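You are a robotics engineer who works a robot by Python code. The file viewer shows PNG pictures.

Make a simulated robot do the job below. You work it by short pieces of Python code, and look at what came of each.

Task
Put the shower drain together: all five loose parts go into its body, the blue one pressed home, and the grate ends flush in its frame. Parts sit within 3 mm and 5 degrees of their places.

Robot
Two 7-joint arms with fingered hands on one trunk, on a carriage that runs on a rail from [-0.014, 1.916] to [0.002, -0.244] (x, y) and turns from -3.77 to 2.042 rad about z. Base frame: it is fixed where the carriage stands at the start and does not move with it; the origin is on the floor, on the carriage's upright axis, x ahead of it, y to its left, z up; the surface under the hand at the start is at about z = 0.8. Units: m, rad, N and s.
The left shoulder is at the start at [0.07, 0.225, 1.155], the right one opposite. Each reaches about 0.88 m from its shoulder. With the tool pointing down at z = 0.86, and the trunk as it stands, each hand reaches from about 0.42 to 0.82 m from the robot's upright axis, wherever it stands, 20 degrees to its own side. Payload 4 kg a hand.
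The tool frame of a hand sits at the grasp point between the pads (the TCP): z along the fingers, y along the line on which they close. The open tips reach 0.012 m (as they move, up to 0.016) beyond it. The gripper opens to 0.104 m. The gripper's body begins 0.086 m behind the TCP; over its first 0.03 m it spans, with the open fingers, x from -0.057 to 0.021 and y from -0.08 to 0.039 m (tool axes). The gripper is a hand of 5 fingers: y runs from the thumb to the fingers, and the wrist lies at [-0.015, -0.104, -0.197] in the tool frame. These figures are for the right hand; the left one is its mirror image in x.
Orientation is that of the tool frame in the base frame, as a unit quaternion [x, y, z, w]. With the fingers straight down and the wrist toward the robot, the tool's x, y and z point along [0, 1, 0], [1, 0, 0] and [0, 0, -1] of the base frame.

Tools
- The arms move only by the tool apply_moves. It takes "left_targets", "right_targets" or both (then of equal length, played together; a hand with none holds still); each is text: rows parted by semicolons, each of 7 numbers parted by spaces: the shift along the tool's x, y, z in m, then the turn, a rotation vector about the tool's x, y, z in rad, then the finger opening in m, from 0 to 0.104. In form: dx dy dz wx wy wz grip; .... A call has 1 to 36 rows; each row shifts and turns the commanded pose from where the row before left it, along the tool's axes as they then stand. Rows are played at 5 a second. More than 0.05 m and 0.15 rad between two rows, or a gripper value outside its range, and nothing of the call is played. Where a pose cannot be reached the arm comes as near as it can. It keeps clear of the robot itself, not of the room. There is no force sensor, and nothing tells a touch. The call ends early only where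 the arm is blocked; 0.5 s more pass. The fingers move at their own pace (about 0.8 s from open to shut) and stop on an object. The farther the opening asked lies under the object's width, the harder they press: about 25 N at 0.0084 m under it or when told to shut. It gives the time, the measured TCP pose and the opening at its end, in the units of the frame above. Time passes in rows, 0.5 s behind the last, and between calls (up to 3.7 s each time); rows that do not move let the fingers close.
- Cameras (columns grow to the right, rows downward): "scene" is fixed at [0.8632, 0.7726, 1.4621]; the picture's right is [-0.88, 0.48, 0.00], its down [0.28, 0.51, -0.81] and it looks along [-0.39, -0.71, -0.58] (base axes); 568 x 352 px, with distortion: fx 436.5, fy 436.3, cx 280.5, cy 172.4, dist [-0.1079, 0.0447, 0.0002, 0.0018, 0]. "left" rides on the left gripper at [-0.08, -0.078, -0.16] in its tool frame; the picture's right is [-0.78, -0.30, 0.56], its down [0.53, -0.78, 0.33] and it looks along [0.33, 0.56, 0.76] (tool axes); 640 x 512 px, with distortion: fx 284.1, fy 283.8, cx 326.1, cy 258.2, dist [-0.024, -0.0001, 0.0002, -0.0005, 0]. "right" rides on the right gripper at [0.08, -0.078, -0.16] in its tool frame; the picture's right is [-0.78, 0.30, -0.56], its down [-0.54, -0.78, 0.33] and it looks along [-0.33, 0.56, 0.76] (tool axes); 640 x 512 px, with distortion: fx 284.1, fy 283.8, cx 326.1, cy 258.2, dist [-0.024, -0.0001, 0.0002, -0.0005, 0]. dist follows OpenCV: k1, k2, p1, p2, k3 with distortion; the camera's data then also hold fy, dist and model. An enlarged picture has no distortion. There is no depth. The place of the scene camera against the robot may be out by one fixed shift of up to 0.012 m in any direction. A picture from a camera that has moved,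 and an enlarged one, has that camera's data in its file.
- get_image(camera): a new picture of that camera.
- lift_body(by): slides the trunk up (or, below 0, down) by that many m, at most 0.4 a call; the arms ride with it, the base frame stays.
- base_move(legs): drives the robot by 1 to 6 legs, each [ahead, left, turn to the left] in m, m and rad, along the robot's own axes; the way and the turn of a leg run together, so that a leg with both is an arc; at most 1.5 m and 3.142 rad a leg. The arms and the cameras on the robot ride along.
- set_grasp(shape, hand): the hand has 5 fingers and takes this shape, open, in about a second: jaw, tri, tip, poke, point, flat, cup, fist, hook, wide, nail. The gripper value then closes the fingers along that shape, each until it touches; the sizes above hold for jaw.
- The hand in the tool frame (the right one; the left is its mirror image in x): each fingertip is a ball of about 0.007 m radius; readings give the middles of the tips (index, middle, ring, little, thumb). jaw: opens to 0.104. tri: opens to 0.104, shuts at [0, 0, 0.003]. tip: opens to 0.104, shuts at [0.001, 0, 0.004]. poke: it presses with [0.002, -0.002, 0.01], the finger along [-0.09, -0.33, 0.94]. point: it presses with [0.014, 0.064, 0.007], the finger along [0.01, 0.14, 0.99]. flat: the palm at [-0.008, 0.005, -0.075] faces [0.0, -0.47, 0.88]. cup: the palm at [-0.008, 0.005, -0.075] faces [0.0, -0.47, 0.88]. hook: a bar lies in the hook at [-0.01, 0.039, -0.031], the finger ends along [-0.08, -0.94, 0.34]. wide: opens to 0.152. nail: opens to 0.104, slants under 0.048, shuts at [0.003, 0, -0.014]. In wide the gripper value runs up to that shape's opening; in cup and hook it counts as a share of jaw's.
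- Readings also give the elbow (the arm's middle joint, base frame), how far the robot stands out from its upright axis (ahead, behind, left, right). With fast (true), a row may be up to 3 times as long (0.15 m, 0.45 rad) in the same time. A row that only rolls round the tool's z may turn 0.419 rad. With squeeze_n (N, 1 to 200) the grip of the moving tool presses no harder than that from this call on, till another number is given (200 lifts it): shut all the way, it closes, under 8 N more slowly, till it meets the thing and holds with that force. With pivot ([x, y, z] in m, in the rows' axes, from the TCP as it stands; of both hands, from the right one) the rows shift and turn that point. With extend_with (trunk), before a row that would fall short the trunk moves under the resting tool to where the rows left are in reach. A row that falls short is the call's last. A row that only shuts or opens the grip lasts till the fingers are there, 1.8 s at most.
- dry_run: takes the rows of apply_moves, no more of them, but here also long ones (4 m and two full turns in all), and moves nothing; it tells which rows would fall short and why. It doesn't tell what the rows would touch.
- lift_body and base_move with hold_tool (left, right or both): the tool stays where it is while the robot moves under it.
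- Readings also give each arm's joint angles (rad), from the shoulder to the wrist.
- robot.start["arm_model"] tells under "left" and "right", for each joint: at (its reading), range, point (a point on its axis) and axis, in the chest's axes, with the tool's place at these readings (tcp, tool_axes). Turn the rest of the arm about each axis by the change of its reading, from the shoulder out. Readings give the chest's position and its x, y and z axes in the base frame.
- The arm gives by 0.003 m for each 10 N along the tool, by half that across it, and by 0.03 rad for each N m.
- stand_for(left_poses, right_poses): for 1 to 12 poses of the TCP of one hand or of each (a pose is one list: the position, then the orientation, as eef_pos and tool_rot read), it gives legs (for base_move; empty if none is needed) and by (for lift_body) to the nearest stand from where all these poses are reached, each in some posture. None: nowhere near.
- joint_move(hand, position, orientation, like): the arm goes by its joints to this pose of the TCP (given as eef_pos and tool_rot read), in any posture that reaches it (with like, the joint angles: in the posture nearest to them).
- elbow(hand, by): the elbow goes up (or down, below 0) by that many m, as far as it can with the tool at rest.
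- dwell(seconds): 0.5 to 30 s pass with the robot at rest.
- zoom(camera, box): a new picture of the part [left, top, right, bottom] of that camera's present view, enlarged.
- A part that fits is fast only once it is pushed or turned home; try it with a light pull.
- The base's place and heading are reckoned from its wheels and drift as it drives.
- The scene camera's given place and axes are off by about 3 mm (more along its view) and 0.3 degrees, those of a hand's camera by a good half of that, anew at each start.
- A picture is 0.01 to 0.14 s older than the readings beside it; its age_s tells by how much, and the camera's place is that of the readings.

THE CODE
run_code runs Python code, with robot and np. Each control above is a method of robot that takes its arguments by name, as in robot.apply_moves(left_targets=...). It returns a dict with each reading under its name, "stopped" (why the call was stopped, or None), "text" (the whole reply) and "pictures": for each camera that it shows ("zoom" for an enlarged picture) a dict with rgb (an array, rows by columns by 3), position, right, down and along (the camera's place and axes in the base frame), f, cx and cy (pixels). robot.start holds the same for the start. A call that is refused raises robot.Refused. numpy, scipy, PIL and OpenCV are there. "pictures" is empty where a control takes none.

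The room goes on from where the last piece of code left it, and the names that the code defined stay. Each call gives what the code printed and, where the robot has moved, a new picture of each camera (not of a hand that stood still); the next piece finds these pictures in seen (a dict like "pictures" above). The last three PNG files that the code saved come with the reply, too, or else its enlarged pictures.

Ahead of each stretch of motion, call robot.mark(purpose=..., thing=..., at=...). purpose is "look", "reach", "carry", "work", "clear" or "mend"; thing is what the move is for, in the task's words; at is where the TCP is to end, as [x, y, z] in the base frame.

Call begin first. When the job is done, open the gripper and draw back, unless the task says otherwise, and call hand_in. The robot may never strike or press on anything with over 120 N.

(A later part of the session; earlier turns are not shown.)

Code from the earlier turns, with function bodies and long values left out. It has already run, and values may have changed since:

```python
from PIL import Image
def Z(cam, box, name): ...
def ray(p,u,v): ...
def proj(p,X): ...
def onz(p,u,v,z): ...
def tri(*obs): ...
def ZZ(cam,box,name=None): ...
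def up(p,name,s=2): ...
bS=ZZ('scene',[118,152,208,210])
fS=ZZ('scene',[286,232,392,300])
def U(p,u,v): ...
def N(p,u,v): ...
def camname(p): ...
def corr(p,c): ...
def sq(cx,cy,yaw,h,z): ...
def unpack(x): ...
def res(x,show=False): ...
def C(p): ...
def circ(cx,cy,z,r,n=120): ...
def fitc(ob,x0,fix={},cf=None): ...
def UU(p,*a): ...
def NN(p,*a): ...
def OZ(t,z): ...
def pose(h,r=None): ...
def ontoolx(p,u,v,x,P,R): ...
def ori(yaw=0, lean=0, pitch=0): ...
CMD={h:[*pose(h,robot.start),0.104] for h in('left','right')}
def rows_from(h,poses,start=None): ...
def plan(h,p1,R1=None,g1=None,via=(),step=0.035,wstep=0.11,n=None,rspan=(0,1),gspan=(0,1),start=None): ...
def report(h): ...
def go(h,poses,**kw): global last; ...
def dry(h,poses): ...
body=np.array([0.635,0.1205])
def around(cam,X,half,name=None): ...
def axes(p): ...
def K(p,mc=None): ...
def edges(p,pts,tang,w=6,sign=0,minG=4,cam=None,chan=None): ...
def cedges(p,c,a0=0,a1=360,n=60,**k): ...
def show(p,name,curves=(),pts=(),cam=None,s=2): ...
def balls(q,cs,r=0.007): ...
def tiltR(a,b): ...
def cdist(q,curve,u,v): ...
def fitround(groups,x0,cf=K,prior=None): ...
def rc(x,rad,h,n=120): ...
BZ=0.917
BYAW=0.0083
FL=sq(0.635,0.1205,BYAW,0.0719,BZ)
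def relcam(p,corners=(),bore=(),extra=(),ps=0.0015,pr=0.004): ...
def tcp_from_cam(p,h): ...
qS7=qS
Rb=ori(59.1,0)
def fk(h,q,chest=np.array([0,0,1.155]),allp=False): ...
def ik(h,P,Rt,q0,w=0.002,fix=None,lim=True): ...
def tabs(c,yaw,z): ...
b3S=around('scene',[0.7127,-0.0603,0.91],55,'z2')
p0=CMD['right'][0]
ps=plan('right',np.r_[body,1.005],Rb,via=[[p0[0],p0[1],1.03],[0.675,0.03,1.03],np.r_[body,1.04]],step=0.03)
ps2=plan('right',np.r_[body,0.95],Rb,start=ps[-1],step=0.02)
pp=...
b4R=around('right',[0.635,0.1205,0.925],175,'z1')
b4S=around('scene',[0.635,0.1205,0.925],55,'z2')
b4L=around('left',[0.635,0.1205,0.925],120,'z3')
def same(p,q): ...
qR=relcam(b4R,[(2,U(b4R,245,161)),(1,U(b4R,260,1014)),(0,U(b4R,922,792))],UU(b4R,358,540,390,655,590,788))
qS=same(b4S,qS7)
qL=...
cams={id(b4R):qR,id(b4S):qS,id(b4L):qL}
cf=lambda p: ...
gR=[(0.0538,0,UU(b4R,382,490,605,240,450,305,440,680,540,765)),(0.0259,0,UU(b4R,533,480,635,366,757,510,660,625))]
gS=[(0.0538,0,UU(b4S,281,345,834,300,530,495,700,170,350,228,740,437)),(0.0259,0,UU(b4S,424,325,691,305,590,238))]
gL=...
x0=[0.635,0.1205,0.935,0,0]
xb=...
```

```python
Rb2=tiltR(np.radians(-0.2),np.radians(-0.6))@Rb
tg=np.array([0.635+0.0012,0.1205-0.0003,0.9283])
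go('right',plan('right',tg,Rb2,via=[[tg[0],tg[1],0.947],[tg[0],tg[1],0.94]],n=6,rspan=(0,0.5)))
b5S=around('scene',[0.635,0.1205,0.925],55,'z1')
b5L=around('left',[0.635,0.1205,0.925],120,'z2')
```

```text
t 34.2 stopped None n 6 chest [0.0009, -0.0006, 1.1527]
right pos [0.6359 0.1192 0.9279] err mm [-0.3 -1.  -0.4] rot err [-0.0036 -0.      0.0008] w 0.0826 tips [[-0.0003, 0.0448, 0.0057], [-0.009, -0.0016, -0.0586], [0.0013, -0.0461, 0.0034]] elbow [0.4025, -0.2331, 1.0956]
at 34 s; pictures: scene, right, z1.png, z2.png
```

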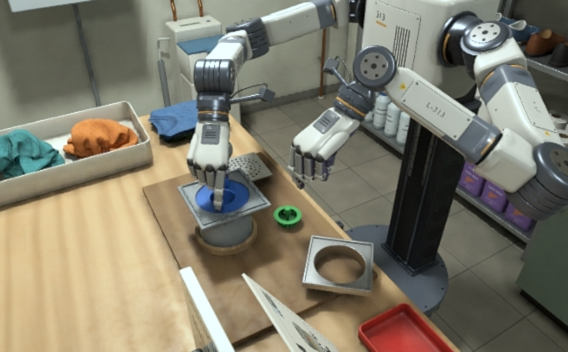

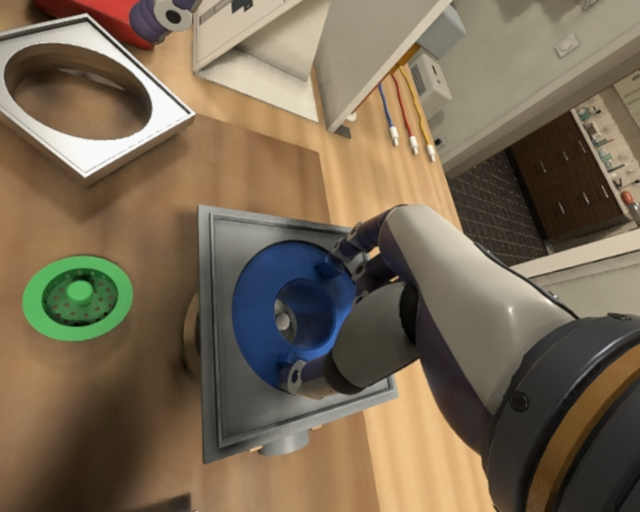

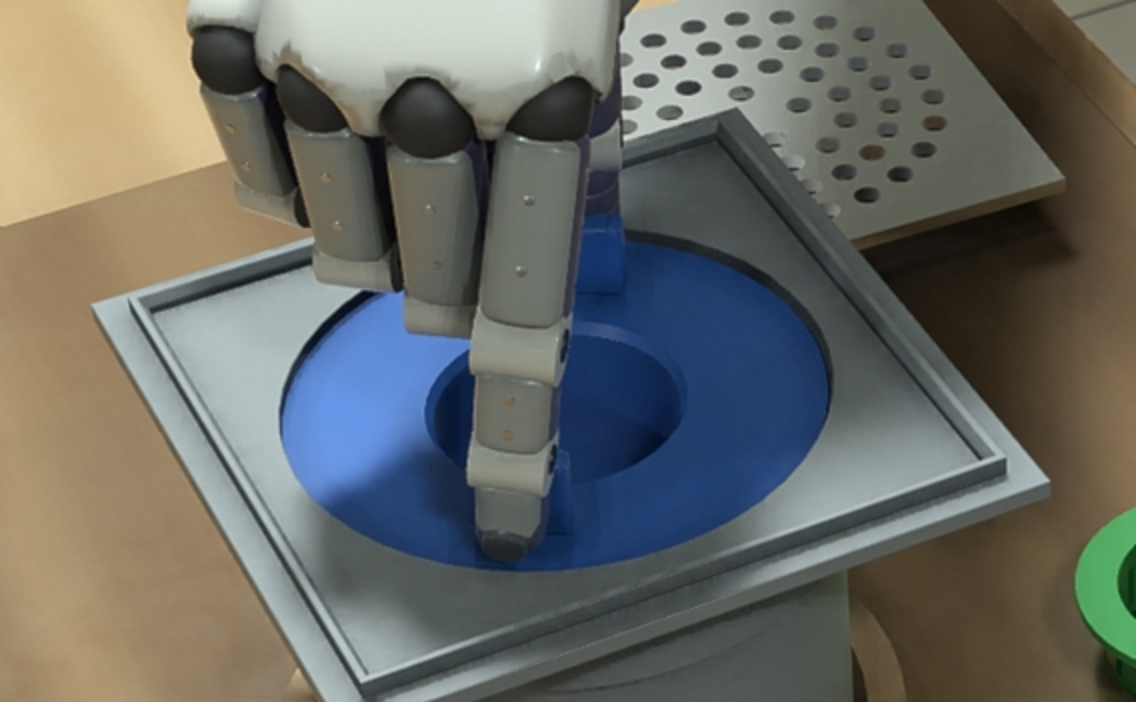

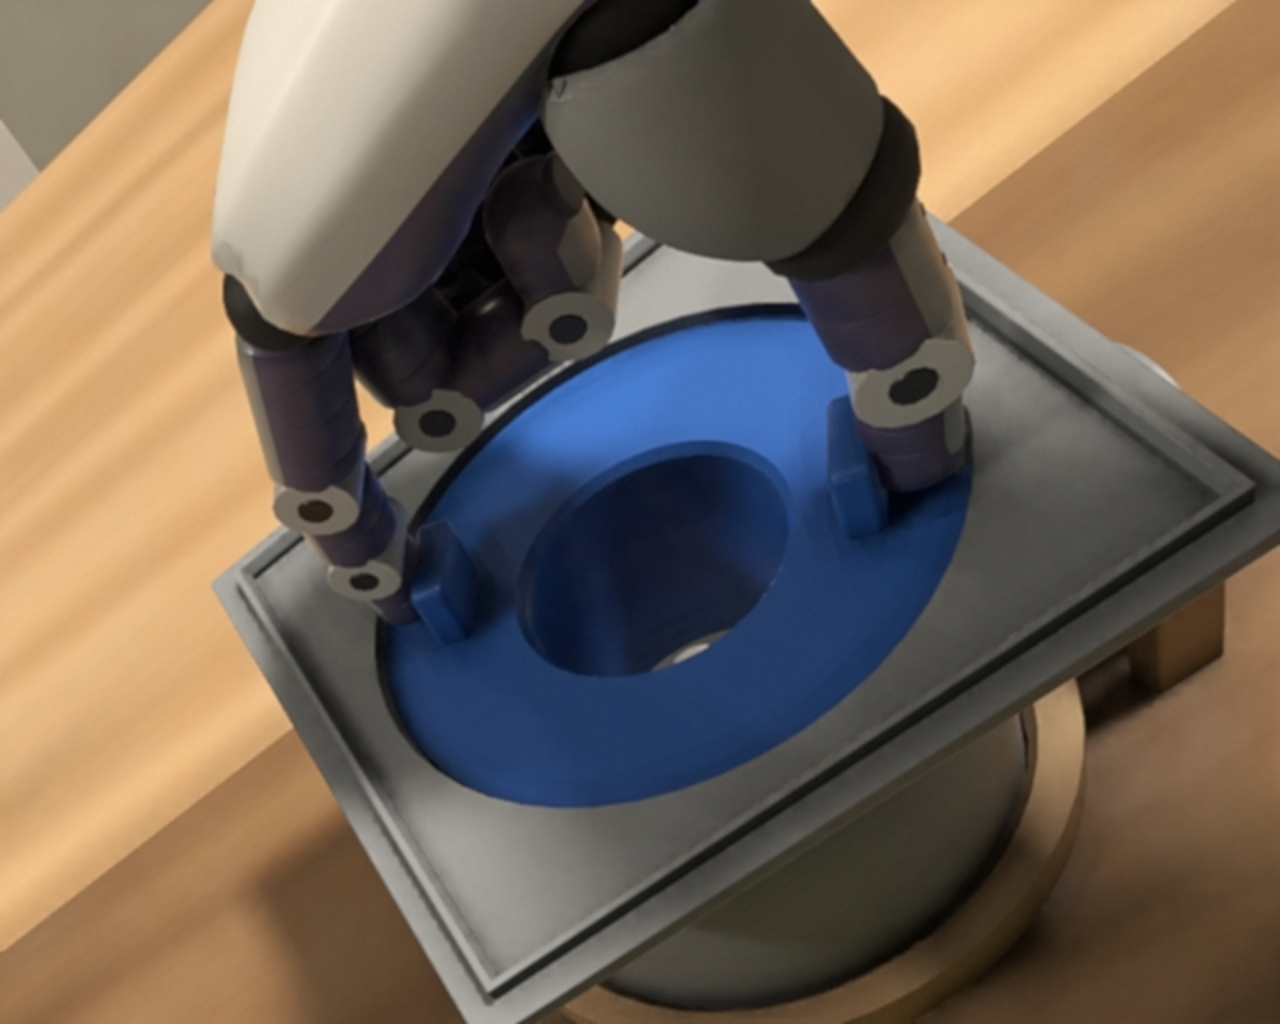

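```python
p,Rk,g=CMD['right']
go('right',[(p,Rk,0.086)])
b6S=around('scene',[0.635,0.1205,0.925],55,'z1')
b6L=around('left',[0.635,0.1205,0.925],120,'z2')
b6R=around('right',[0.635,0.1205,0.91],175,'z3')
```

```text
t 34.7 stopped None n 1 chest [0.0009, -0.0006, 1.1527]
right pos [0.6358 0.1194 0.9281] err mm [-0.4 -0.8 -0.2] rot err [-0.0011  0.0014 -0.0036] w 0.0858 tips [[0.0011, 0.0472, 0.005], [-0.009, -0.0016, -0.0586], [0.0013, -0.0478, 0.0044]] elbow [0.4036, -0.2333, 1.095]
at 35 s; pictures: scene, right, z1.png, z2.png, z3.png
```

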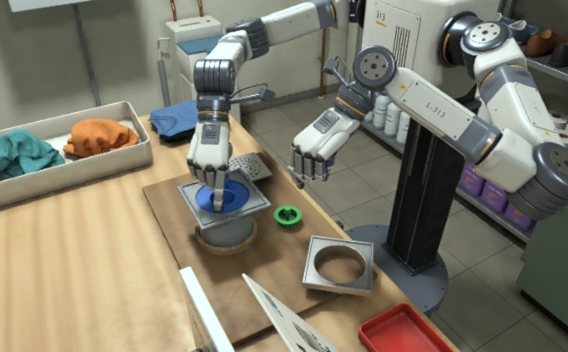

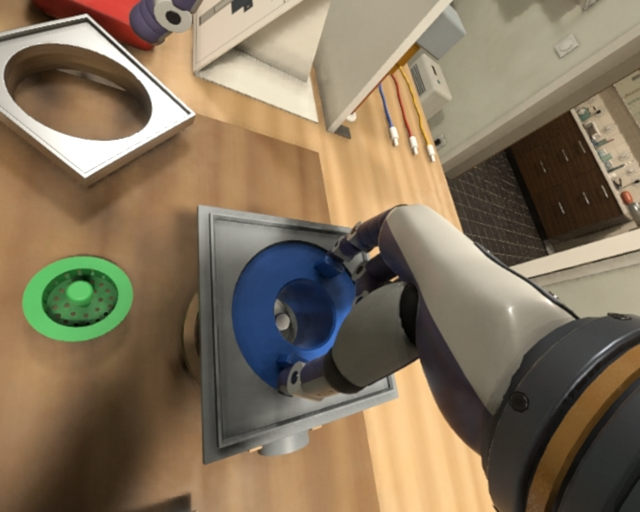

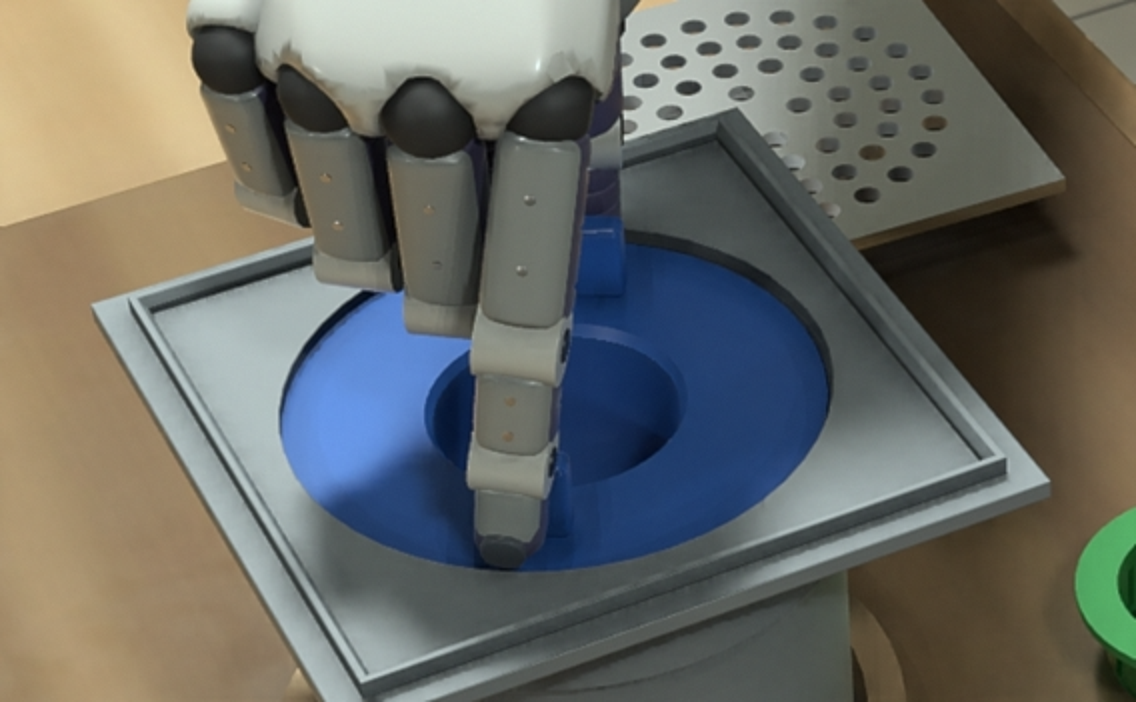

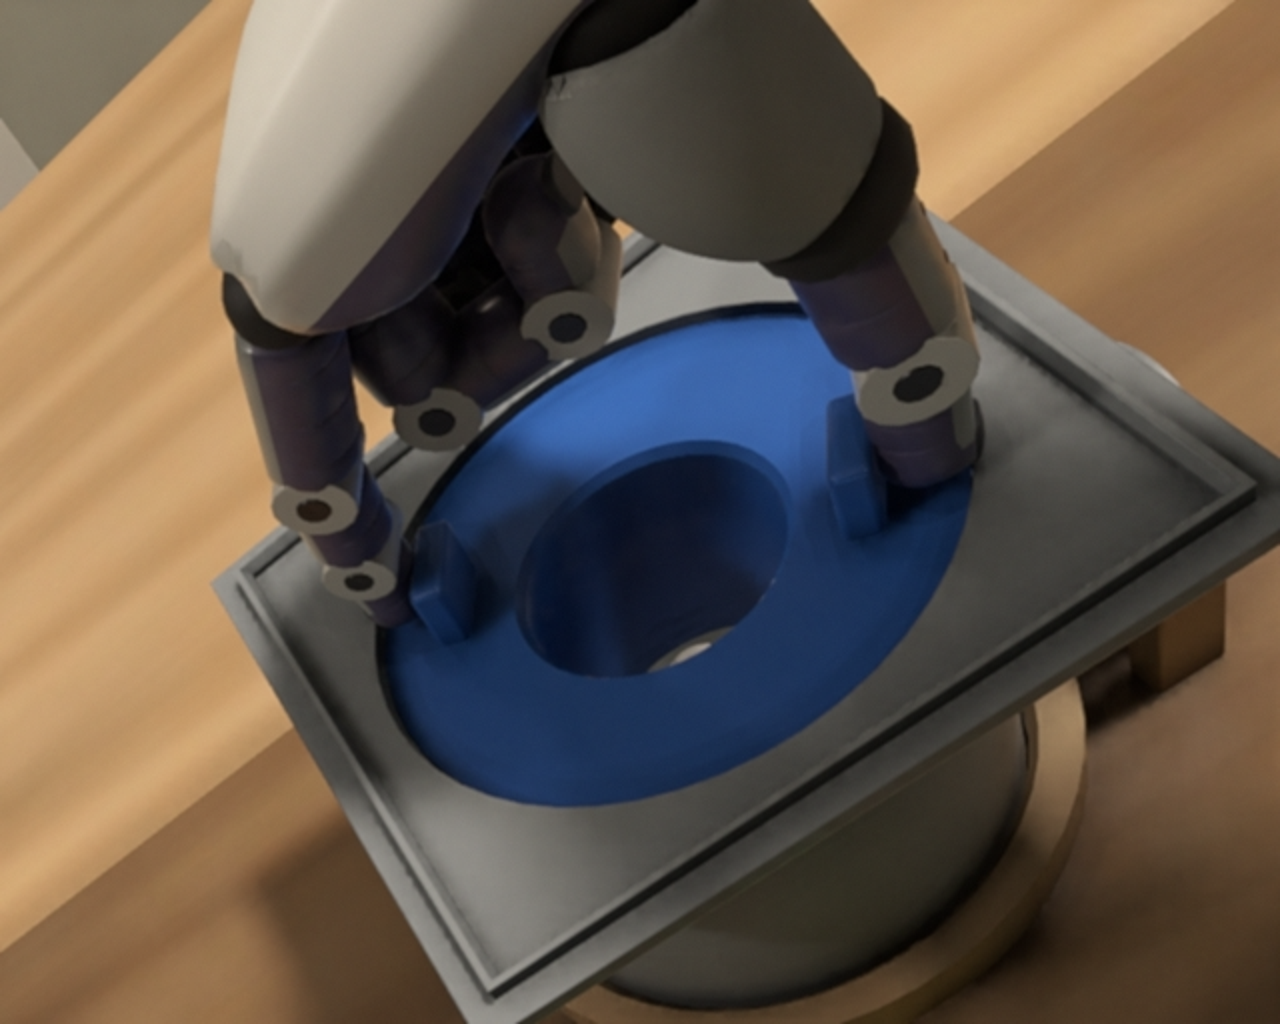

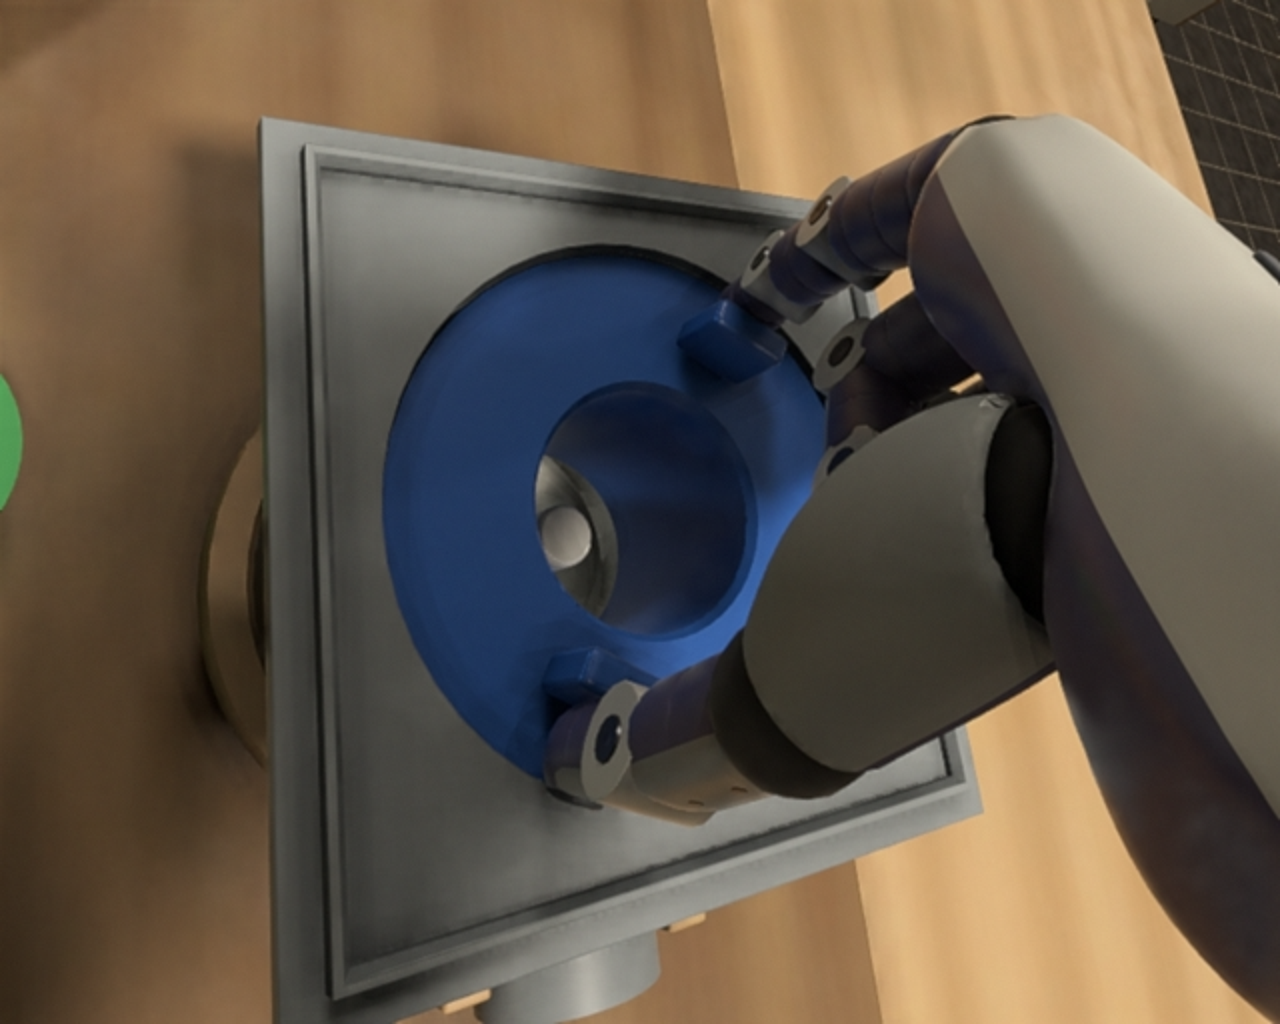

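```python
go('right',[(p+[0,0,0.0008],Rk,0.091),(p+[0,0,0.0015],Rk,0.091)])
b6S=around('scene',[0.635,0.1205,0.925],55,'z1')
b6L=around('left',[0.635,0.1205,0.925],120,'z2')
```

```text
t 35.9 stopped None n 2 chest [0.0008, -0.0006, 1.1527]
right pos [0.6359 0.1201 0.9306] err mm [-0.3 -0.1  0.8] rot err [-0.0011  0.0014 -0.0036] w 0.0958 tips [[0.0002, 0.0504, 0.0055], [-0.0088, -0.0035, -0.057], [0.0008, -0.0537, 0.0038]] elbow [0.4054, -0.234, 1.0957]
at 36 s; pictures: scene, right, z1.png, z2.png
```

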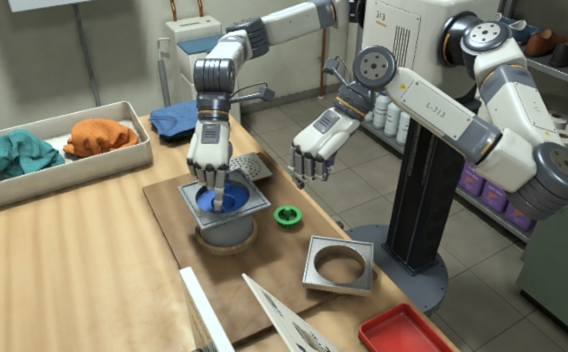

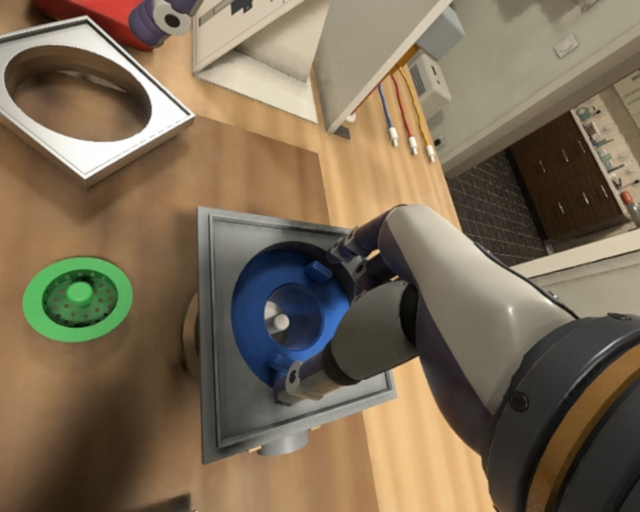

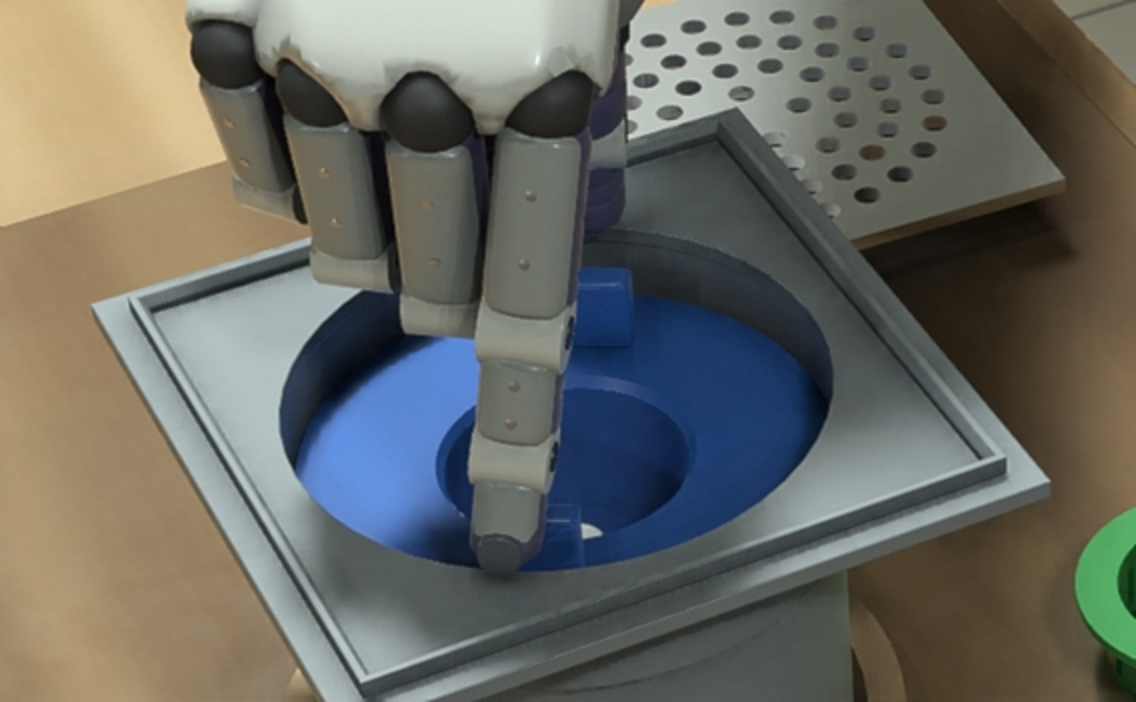

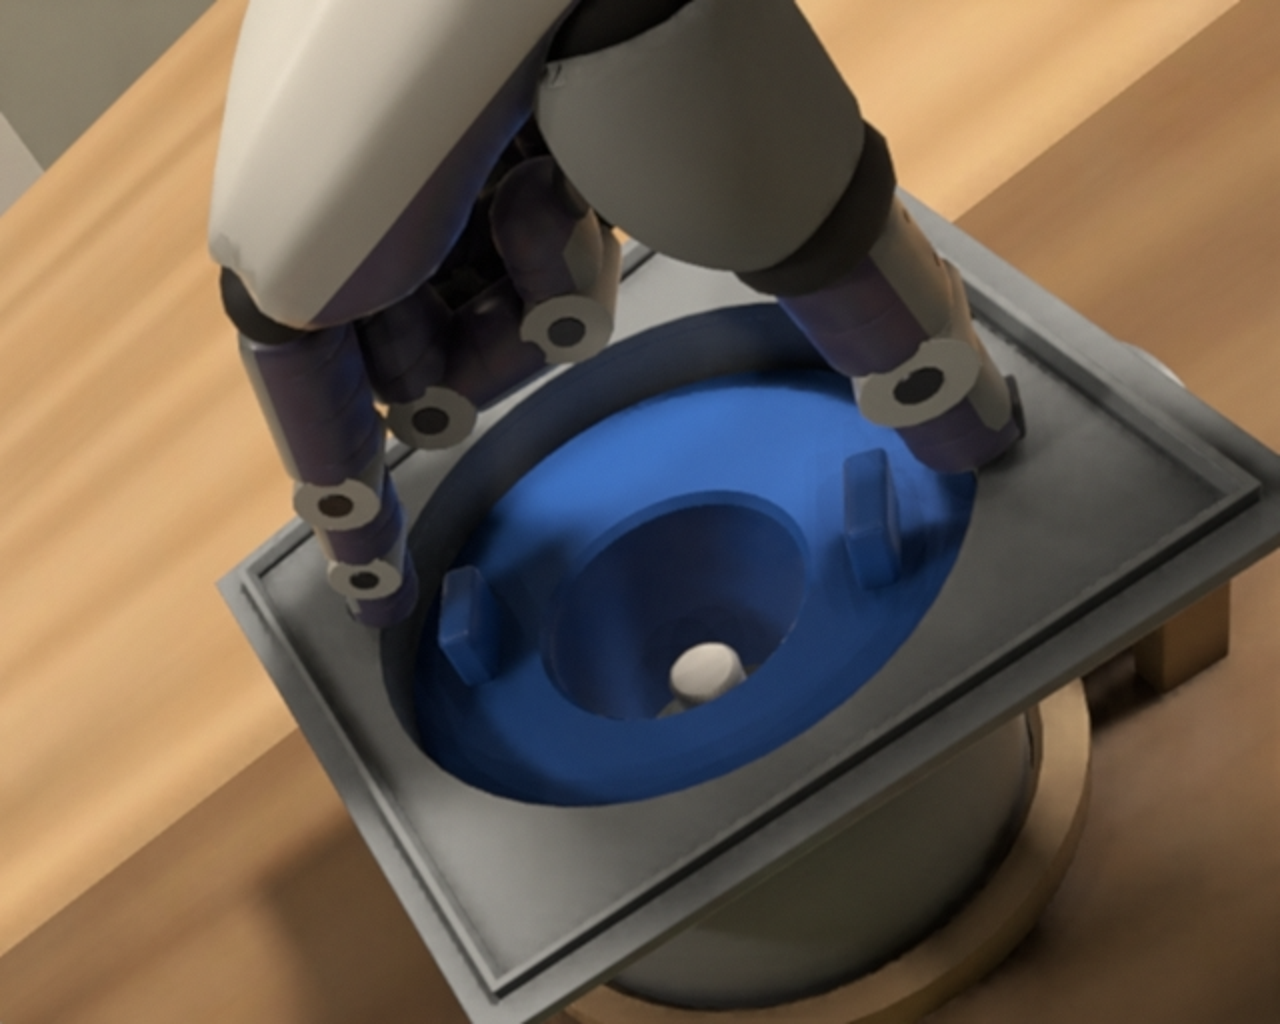

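```python
LIP=sq(0.635,0.1205,BYAW,0.0656,0.9208)
qS=same(b6S,qS7)
qL=relcam(b6L,[(3,U(b6L,216,583))],UU(b6L,580,806,977,470,920,617,470,782,780,301),extra=[(LIP[i],U(b6L,*uv)) for i,uv in((1,(1259,481)),(2,(497,988)),(3,(240,571)))])
cams={id(b6S):qS,id(b6L):qL};cf=lambda p:cams[id(p)]
gS=[(0.0259,0,UU(b6S,436,465,696,447,590,374,660,391))]
gL=[(0.0259,0,UU(b6L,541,650,725,490,814,560,630,721))]
for g in (gS+gL,): xb=fitround(g,[0.635,0.1205,0.9,0,0],cf,prior=lambda x:x[3:]/0.02)
print(tri((qS,*U(b6S,630,270)[1:]),(qL,*U(b6L,876,541)[1:])))
for p_,n in((b6S,'z1'),(b6L,'z2')): show(p_,n,[rc(xb,0.0538,0),rc(xb,0.0259,0),circ(0.635,0.1205,BZ,0.0544),*tabs(xb[:2],np.radians(63),xb[2]+0.0174)],cam=cf(p_))
```

```text
cam corr [ 0.0001  0.0003 -0.0001 -0.      0.0013 -0.0036] res 0.65
fit [0.6344 0.1208 0.9005] tilt deg [-0.16  0.16] rms px 0.66
(array([0.6064, 0.092 , 0.9165]), [1.3, 1.3])
at 36 s; pictures: z1.png, z2.png
```

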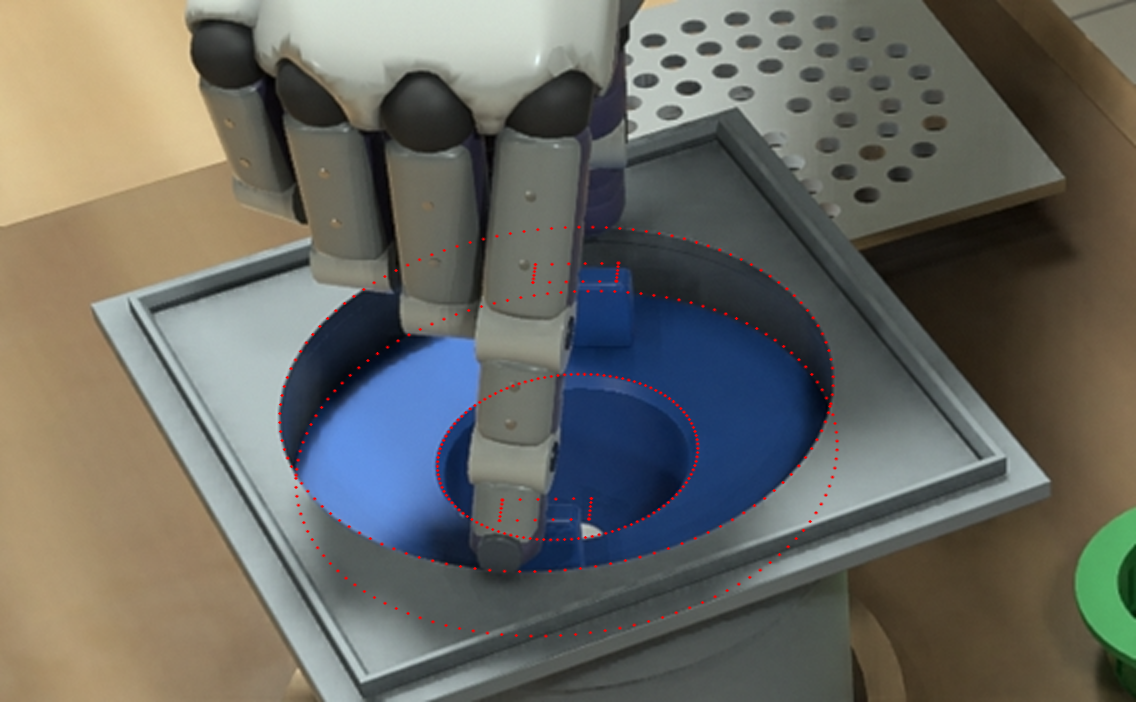

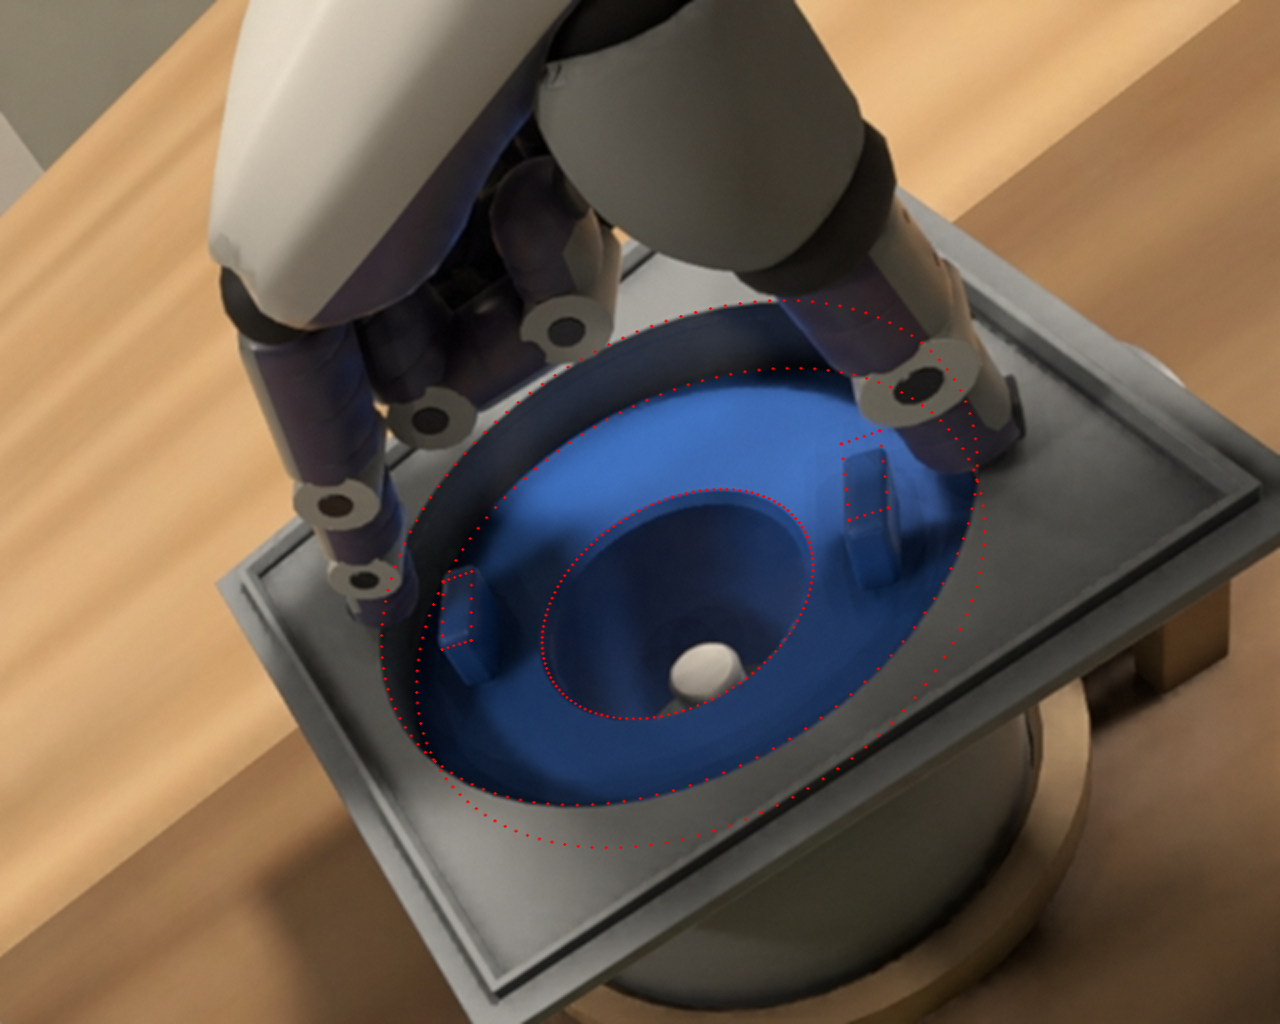

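```python
robot.mark(purpose='work',thing='blue dip tube',at=[0.6355,0.1205,0.90])
Rp=ori(15,0);c=np.array([0.6355,0.1207])
ps=plan('right',np.r_[c,0.929],Rp,0.061,n=7,gspan=(0.25,0.9))
ps+=[(np.r_[c,z],Rp,0.061) for z in(0.923,0.917,0.912,0.908,0.904,0.901,0.901)]
go('right',ps,squeeze_n=200)
b7S=around('scene',[0.635,0.1205,0.925],55,'z1')
b7L=around('left',[0.635,0.1205,0.925],120,'z2')
```

```text
t 38.9 stopped None n 14 chest [-0.0033, -0.001, 1.1553]
right pos [0.6353 0.1213 0.9123] err mm [-0.2  0.6 11.3] rot err [ 0.0067 -0.0077  0.0036] w 0.0604 tips [[-0.0003, 0.0372, 0.0036], [-0.0089, -0.0039, -0.0465], [0.001, -0.0392, 0.0035]] elbow [0.4049, -0.2116, 1.0952]
at 39 s; pictures: scene, right, z1.png, z2.png
```

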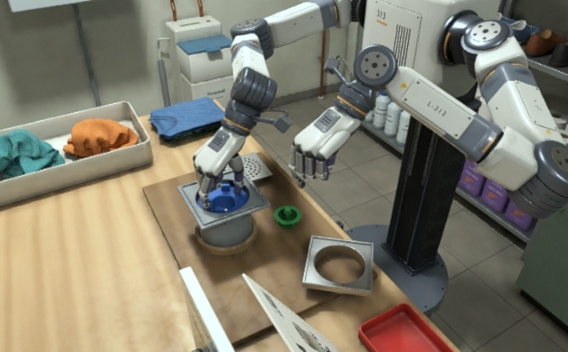

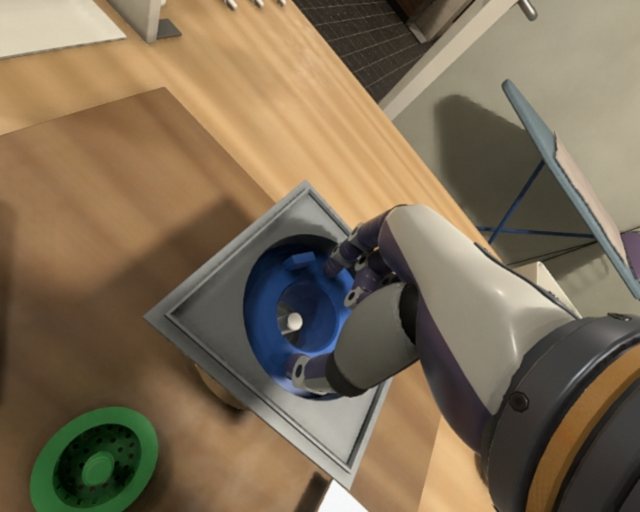

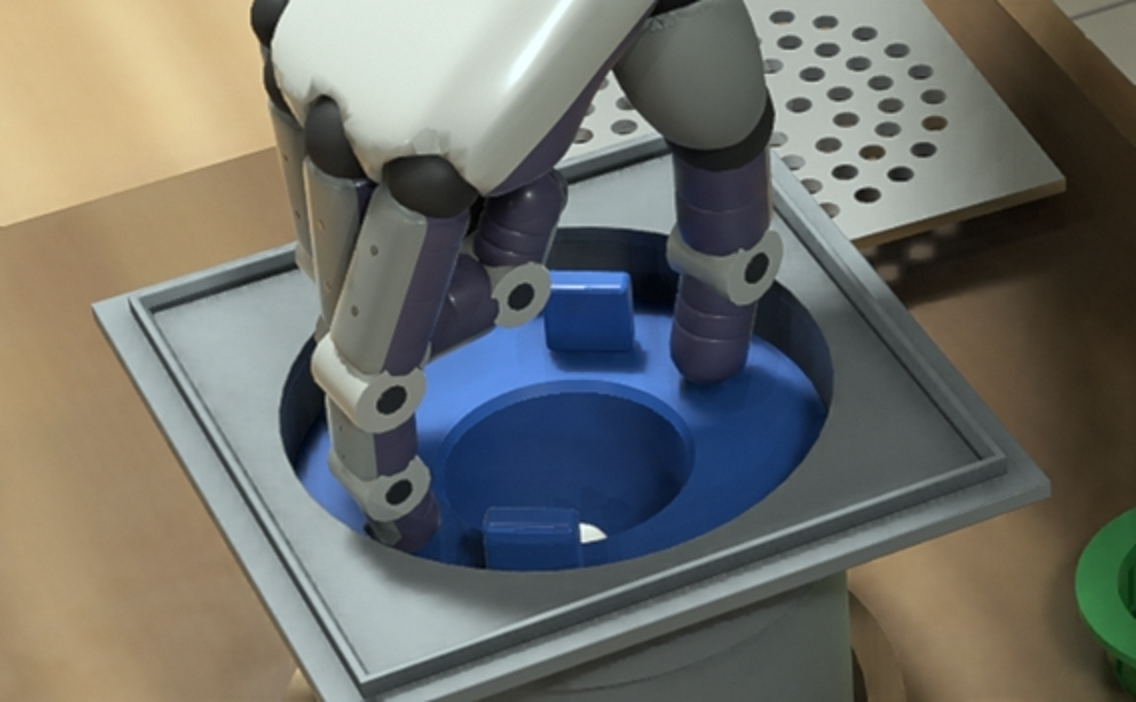

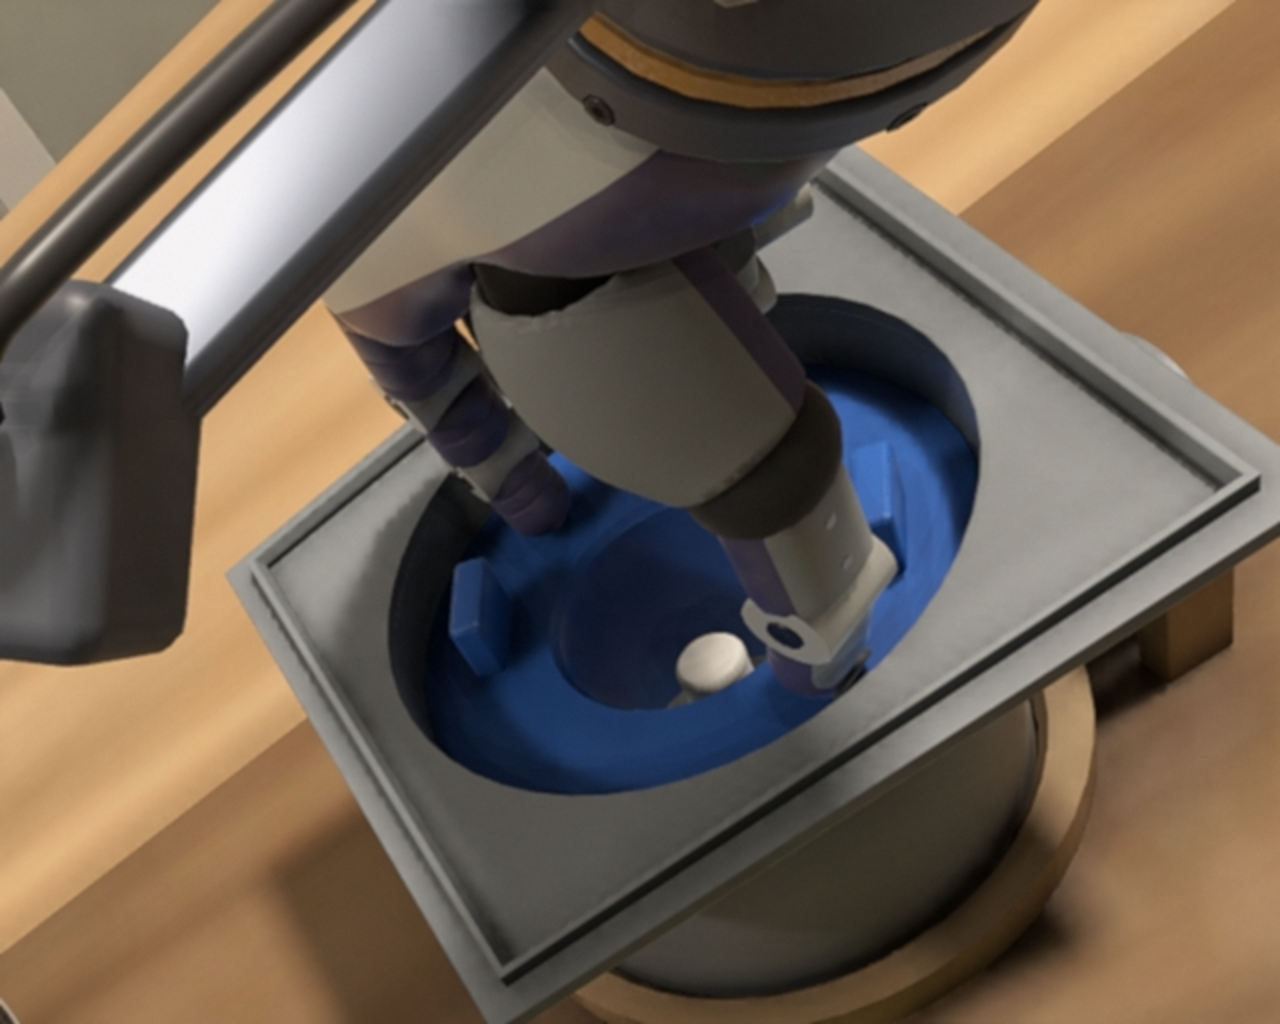

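```python
def holez(p,x0,a0=170,a1=280):
    q=same(p,qS7);e=cedges(p,[x0[0],x0[1],x0[2]-0.002,0.0244],a0,a1,30,w=3,cam=q,minG=2)
    return fitc(e,[0.6346,0.1207,0.9,0.0244],{'cx':0.6346,'cy':0.1207,'r':0.0244},cf=lambda _:q),len(e)
print(holez(b6S,[0.6346,0.1207,0.9005],170,235),holez(b7S,[0.6346,0.1207,0.8998],170,235))
def crop(p,box,s=6):
    im=Image.fromarray(p['rgb']).crop(box);return im.resize((im.width*s,im.height*s),Image.BICUBIC)
im=Image.new('RGB',(1200,900));im.paste(crop(b6S,(260,120,360,270)),(0,0));im.paste(crop(b7S,(260,120,360,270)),(600,0));im.save('z1.png')
im=Image.new('RGB',(1200,720));im.paste(crop(b4S,(220,225,420,265)),(0,0));im.paste(crop(b3S,(200,215,400,255)),(0,240));im.paste(crop(bS,(200,215,400,255)),(0,480));im.save('z2.png')
print(b4S['f'],b3S['f'],bS['f'])
# frame plate thickness
for (u,v,u2,v2) in((194,510,192,559),(901,614,893,666)):
    T=onz(C(fS),*U(fS,u,v)[1:],0.8461);o,d=ray(C(fS),*U(fS,u2,v2)[1:]);t=((T-o)[:2]@d[:2])/(d[:2]@d[:2]);print(T,o+t*d)
```

```text
((array([0.6346, 0.1207, 0.8979, 0.0244]), 0.1), 30) ((array([0.6346, 0.1207, 0.8967, 0.0244]), 0.22), 30)
2199.7 2189.0 2593.5
[0.5757 0.3361 0.8461] [0.5757 0.3362 0.8329]
[0.4797 0.4144 0.8461] [0.4795 0.4146 0.8322]
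at 39 s; pictures: z1.png, z2.png
```

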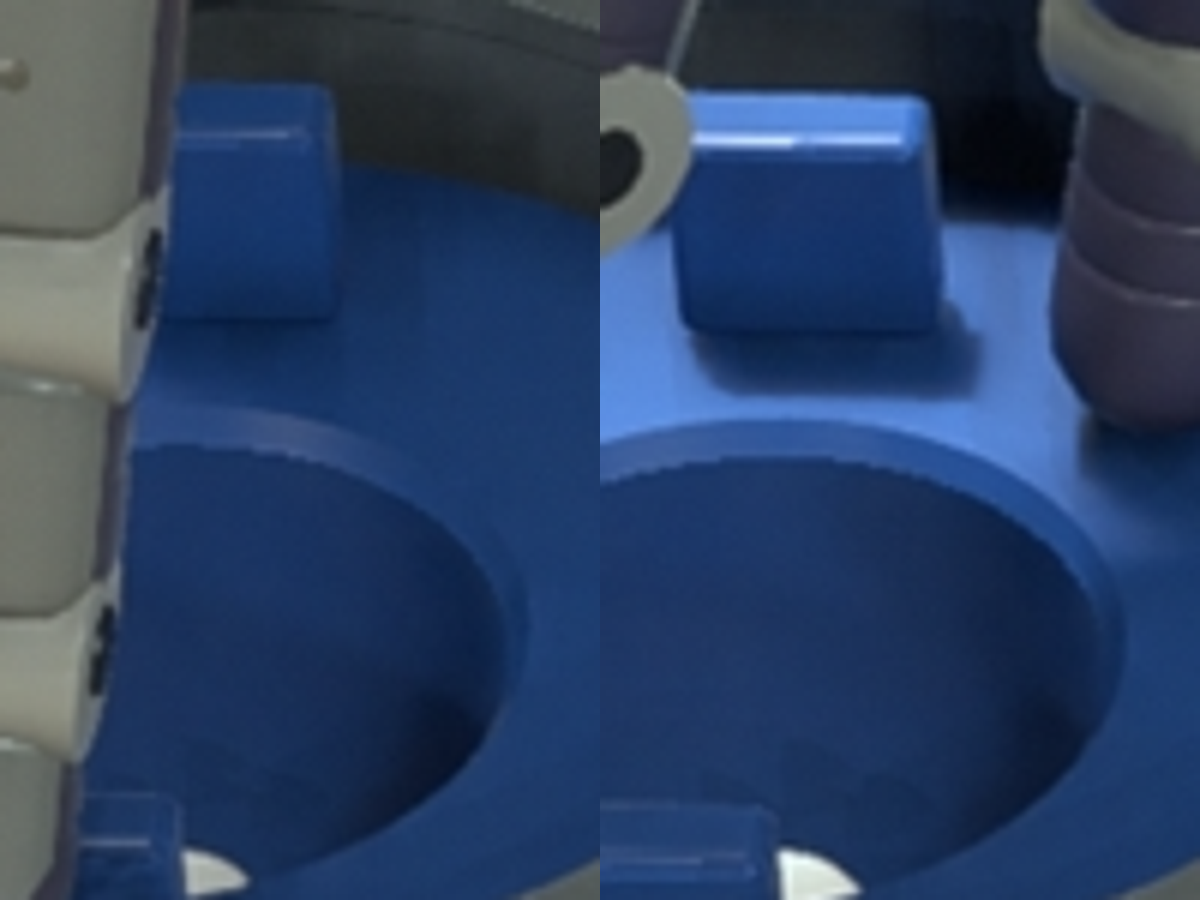

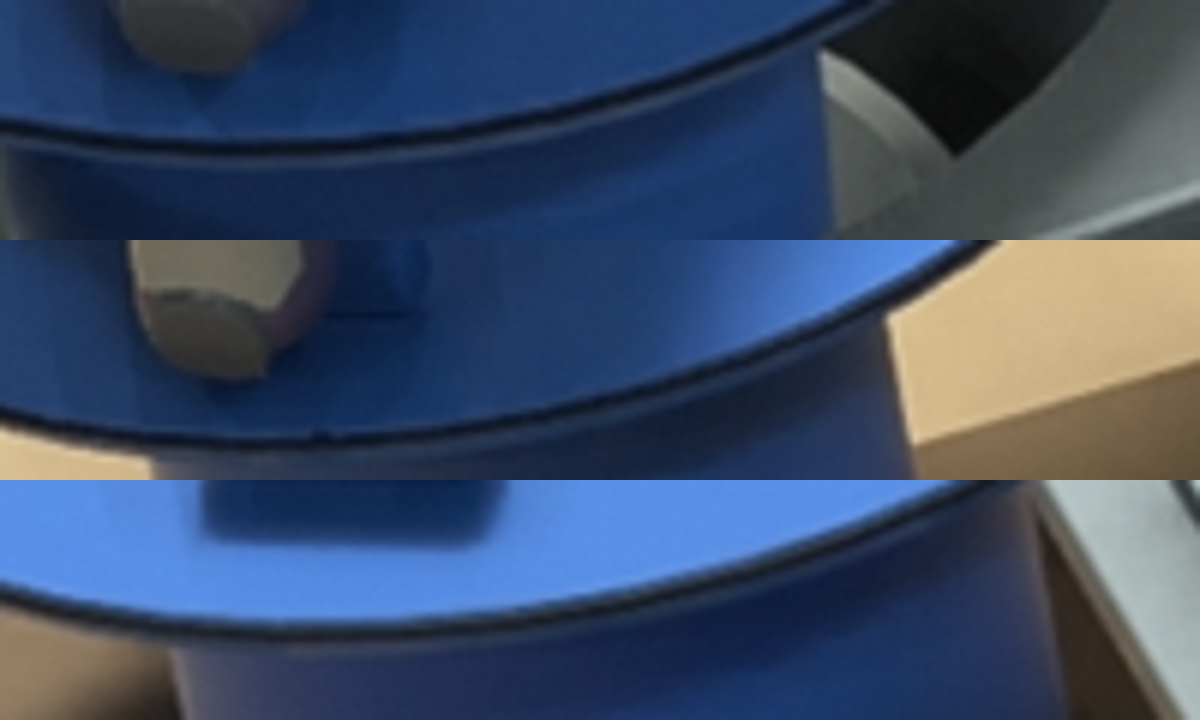

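```python
go('right',[(np.r_[c,z],Rp,0.061) for z in(0.898,0.896,0.894,0.894)])
b8S=around('scene',[0.635,0.1205,0.925],55,'z1')
print(holez(b8S,[0.6346,0.1207,0.8990],170,235))
im=Image.new('RGB',(1200,900));im.paste(crop(b7S,(260,120,360,270)),(0,0));im.paste(crop(b8S,(260,120,360,270)),(600,0));im.save('z2.png')
```

```text
t 39.8 stopped None n 4 chest [-0.0029, -0.0017, 1.1555]
right pos [0.6357 0.1216 0.912 ] err mm [ 0.2  0.9 18. ] rot err [ 0.0067 -0.0077  0.0036] w 0.0595 tips [[-0.0003, 0.0372, 0.0036], [-0.0089, -0.0039, -0.0465], [-0.0015, -0.039, 0.0022]] elbow [0.4059, -0.2113, 1.0951]
((array([0.6346, 0.1207, 0.8966, 0.0244]), 0.24), 30)
at 40 s; pictures: scene, z1.png, z2.png
```

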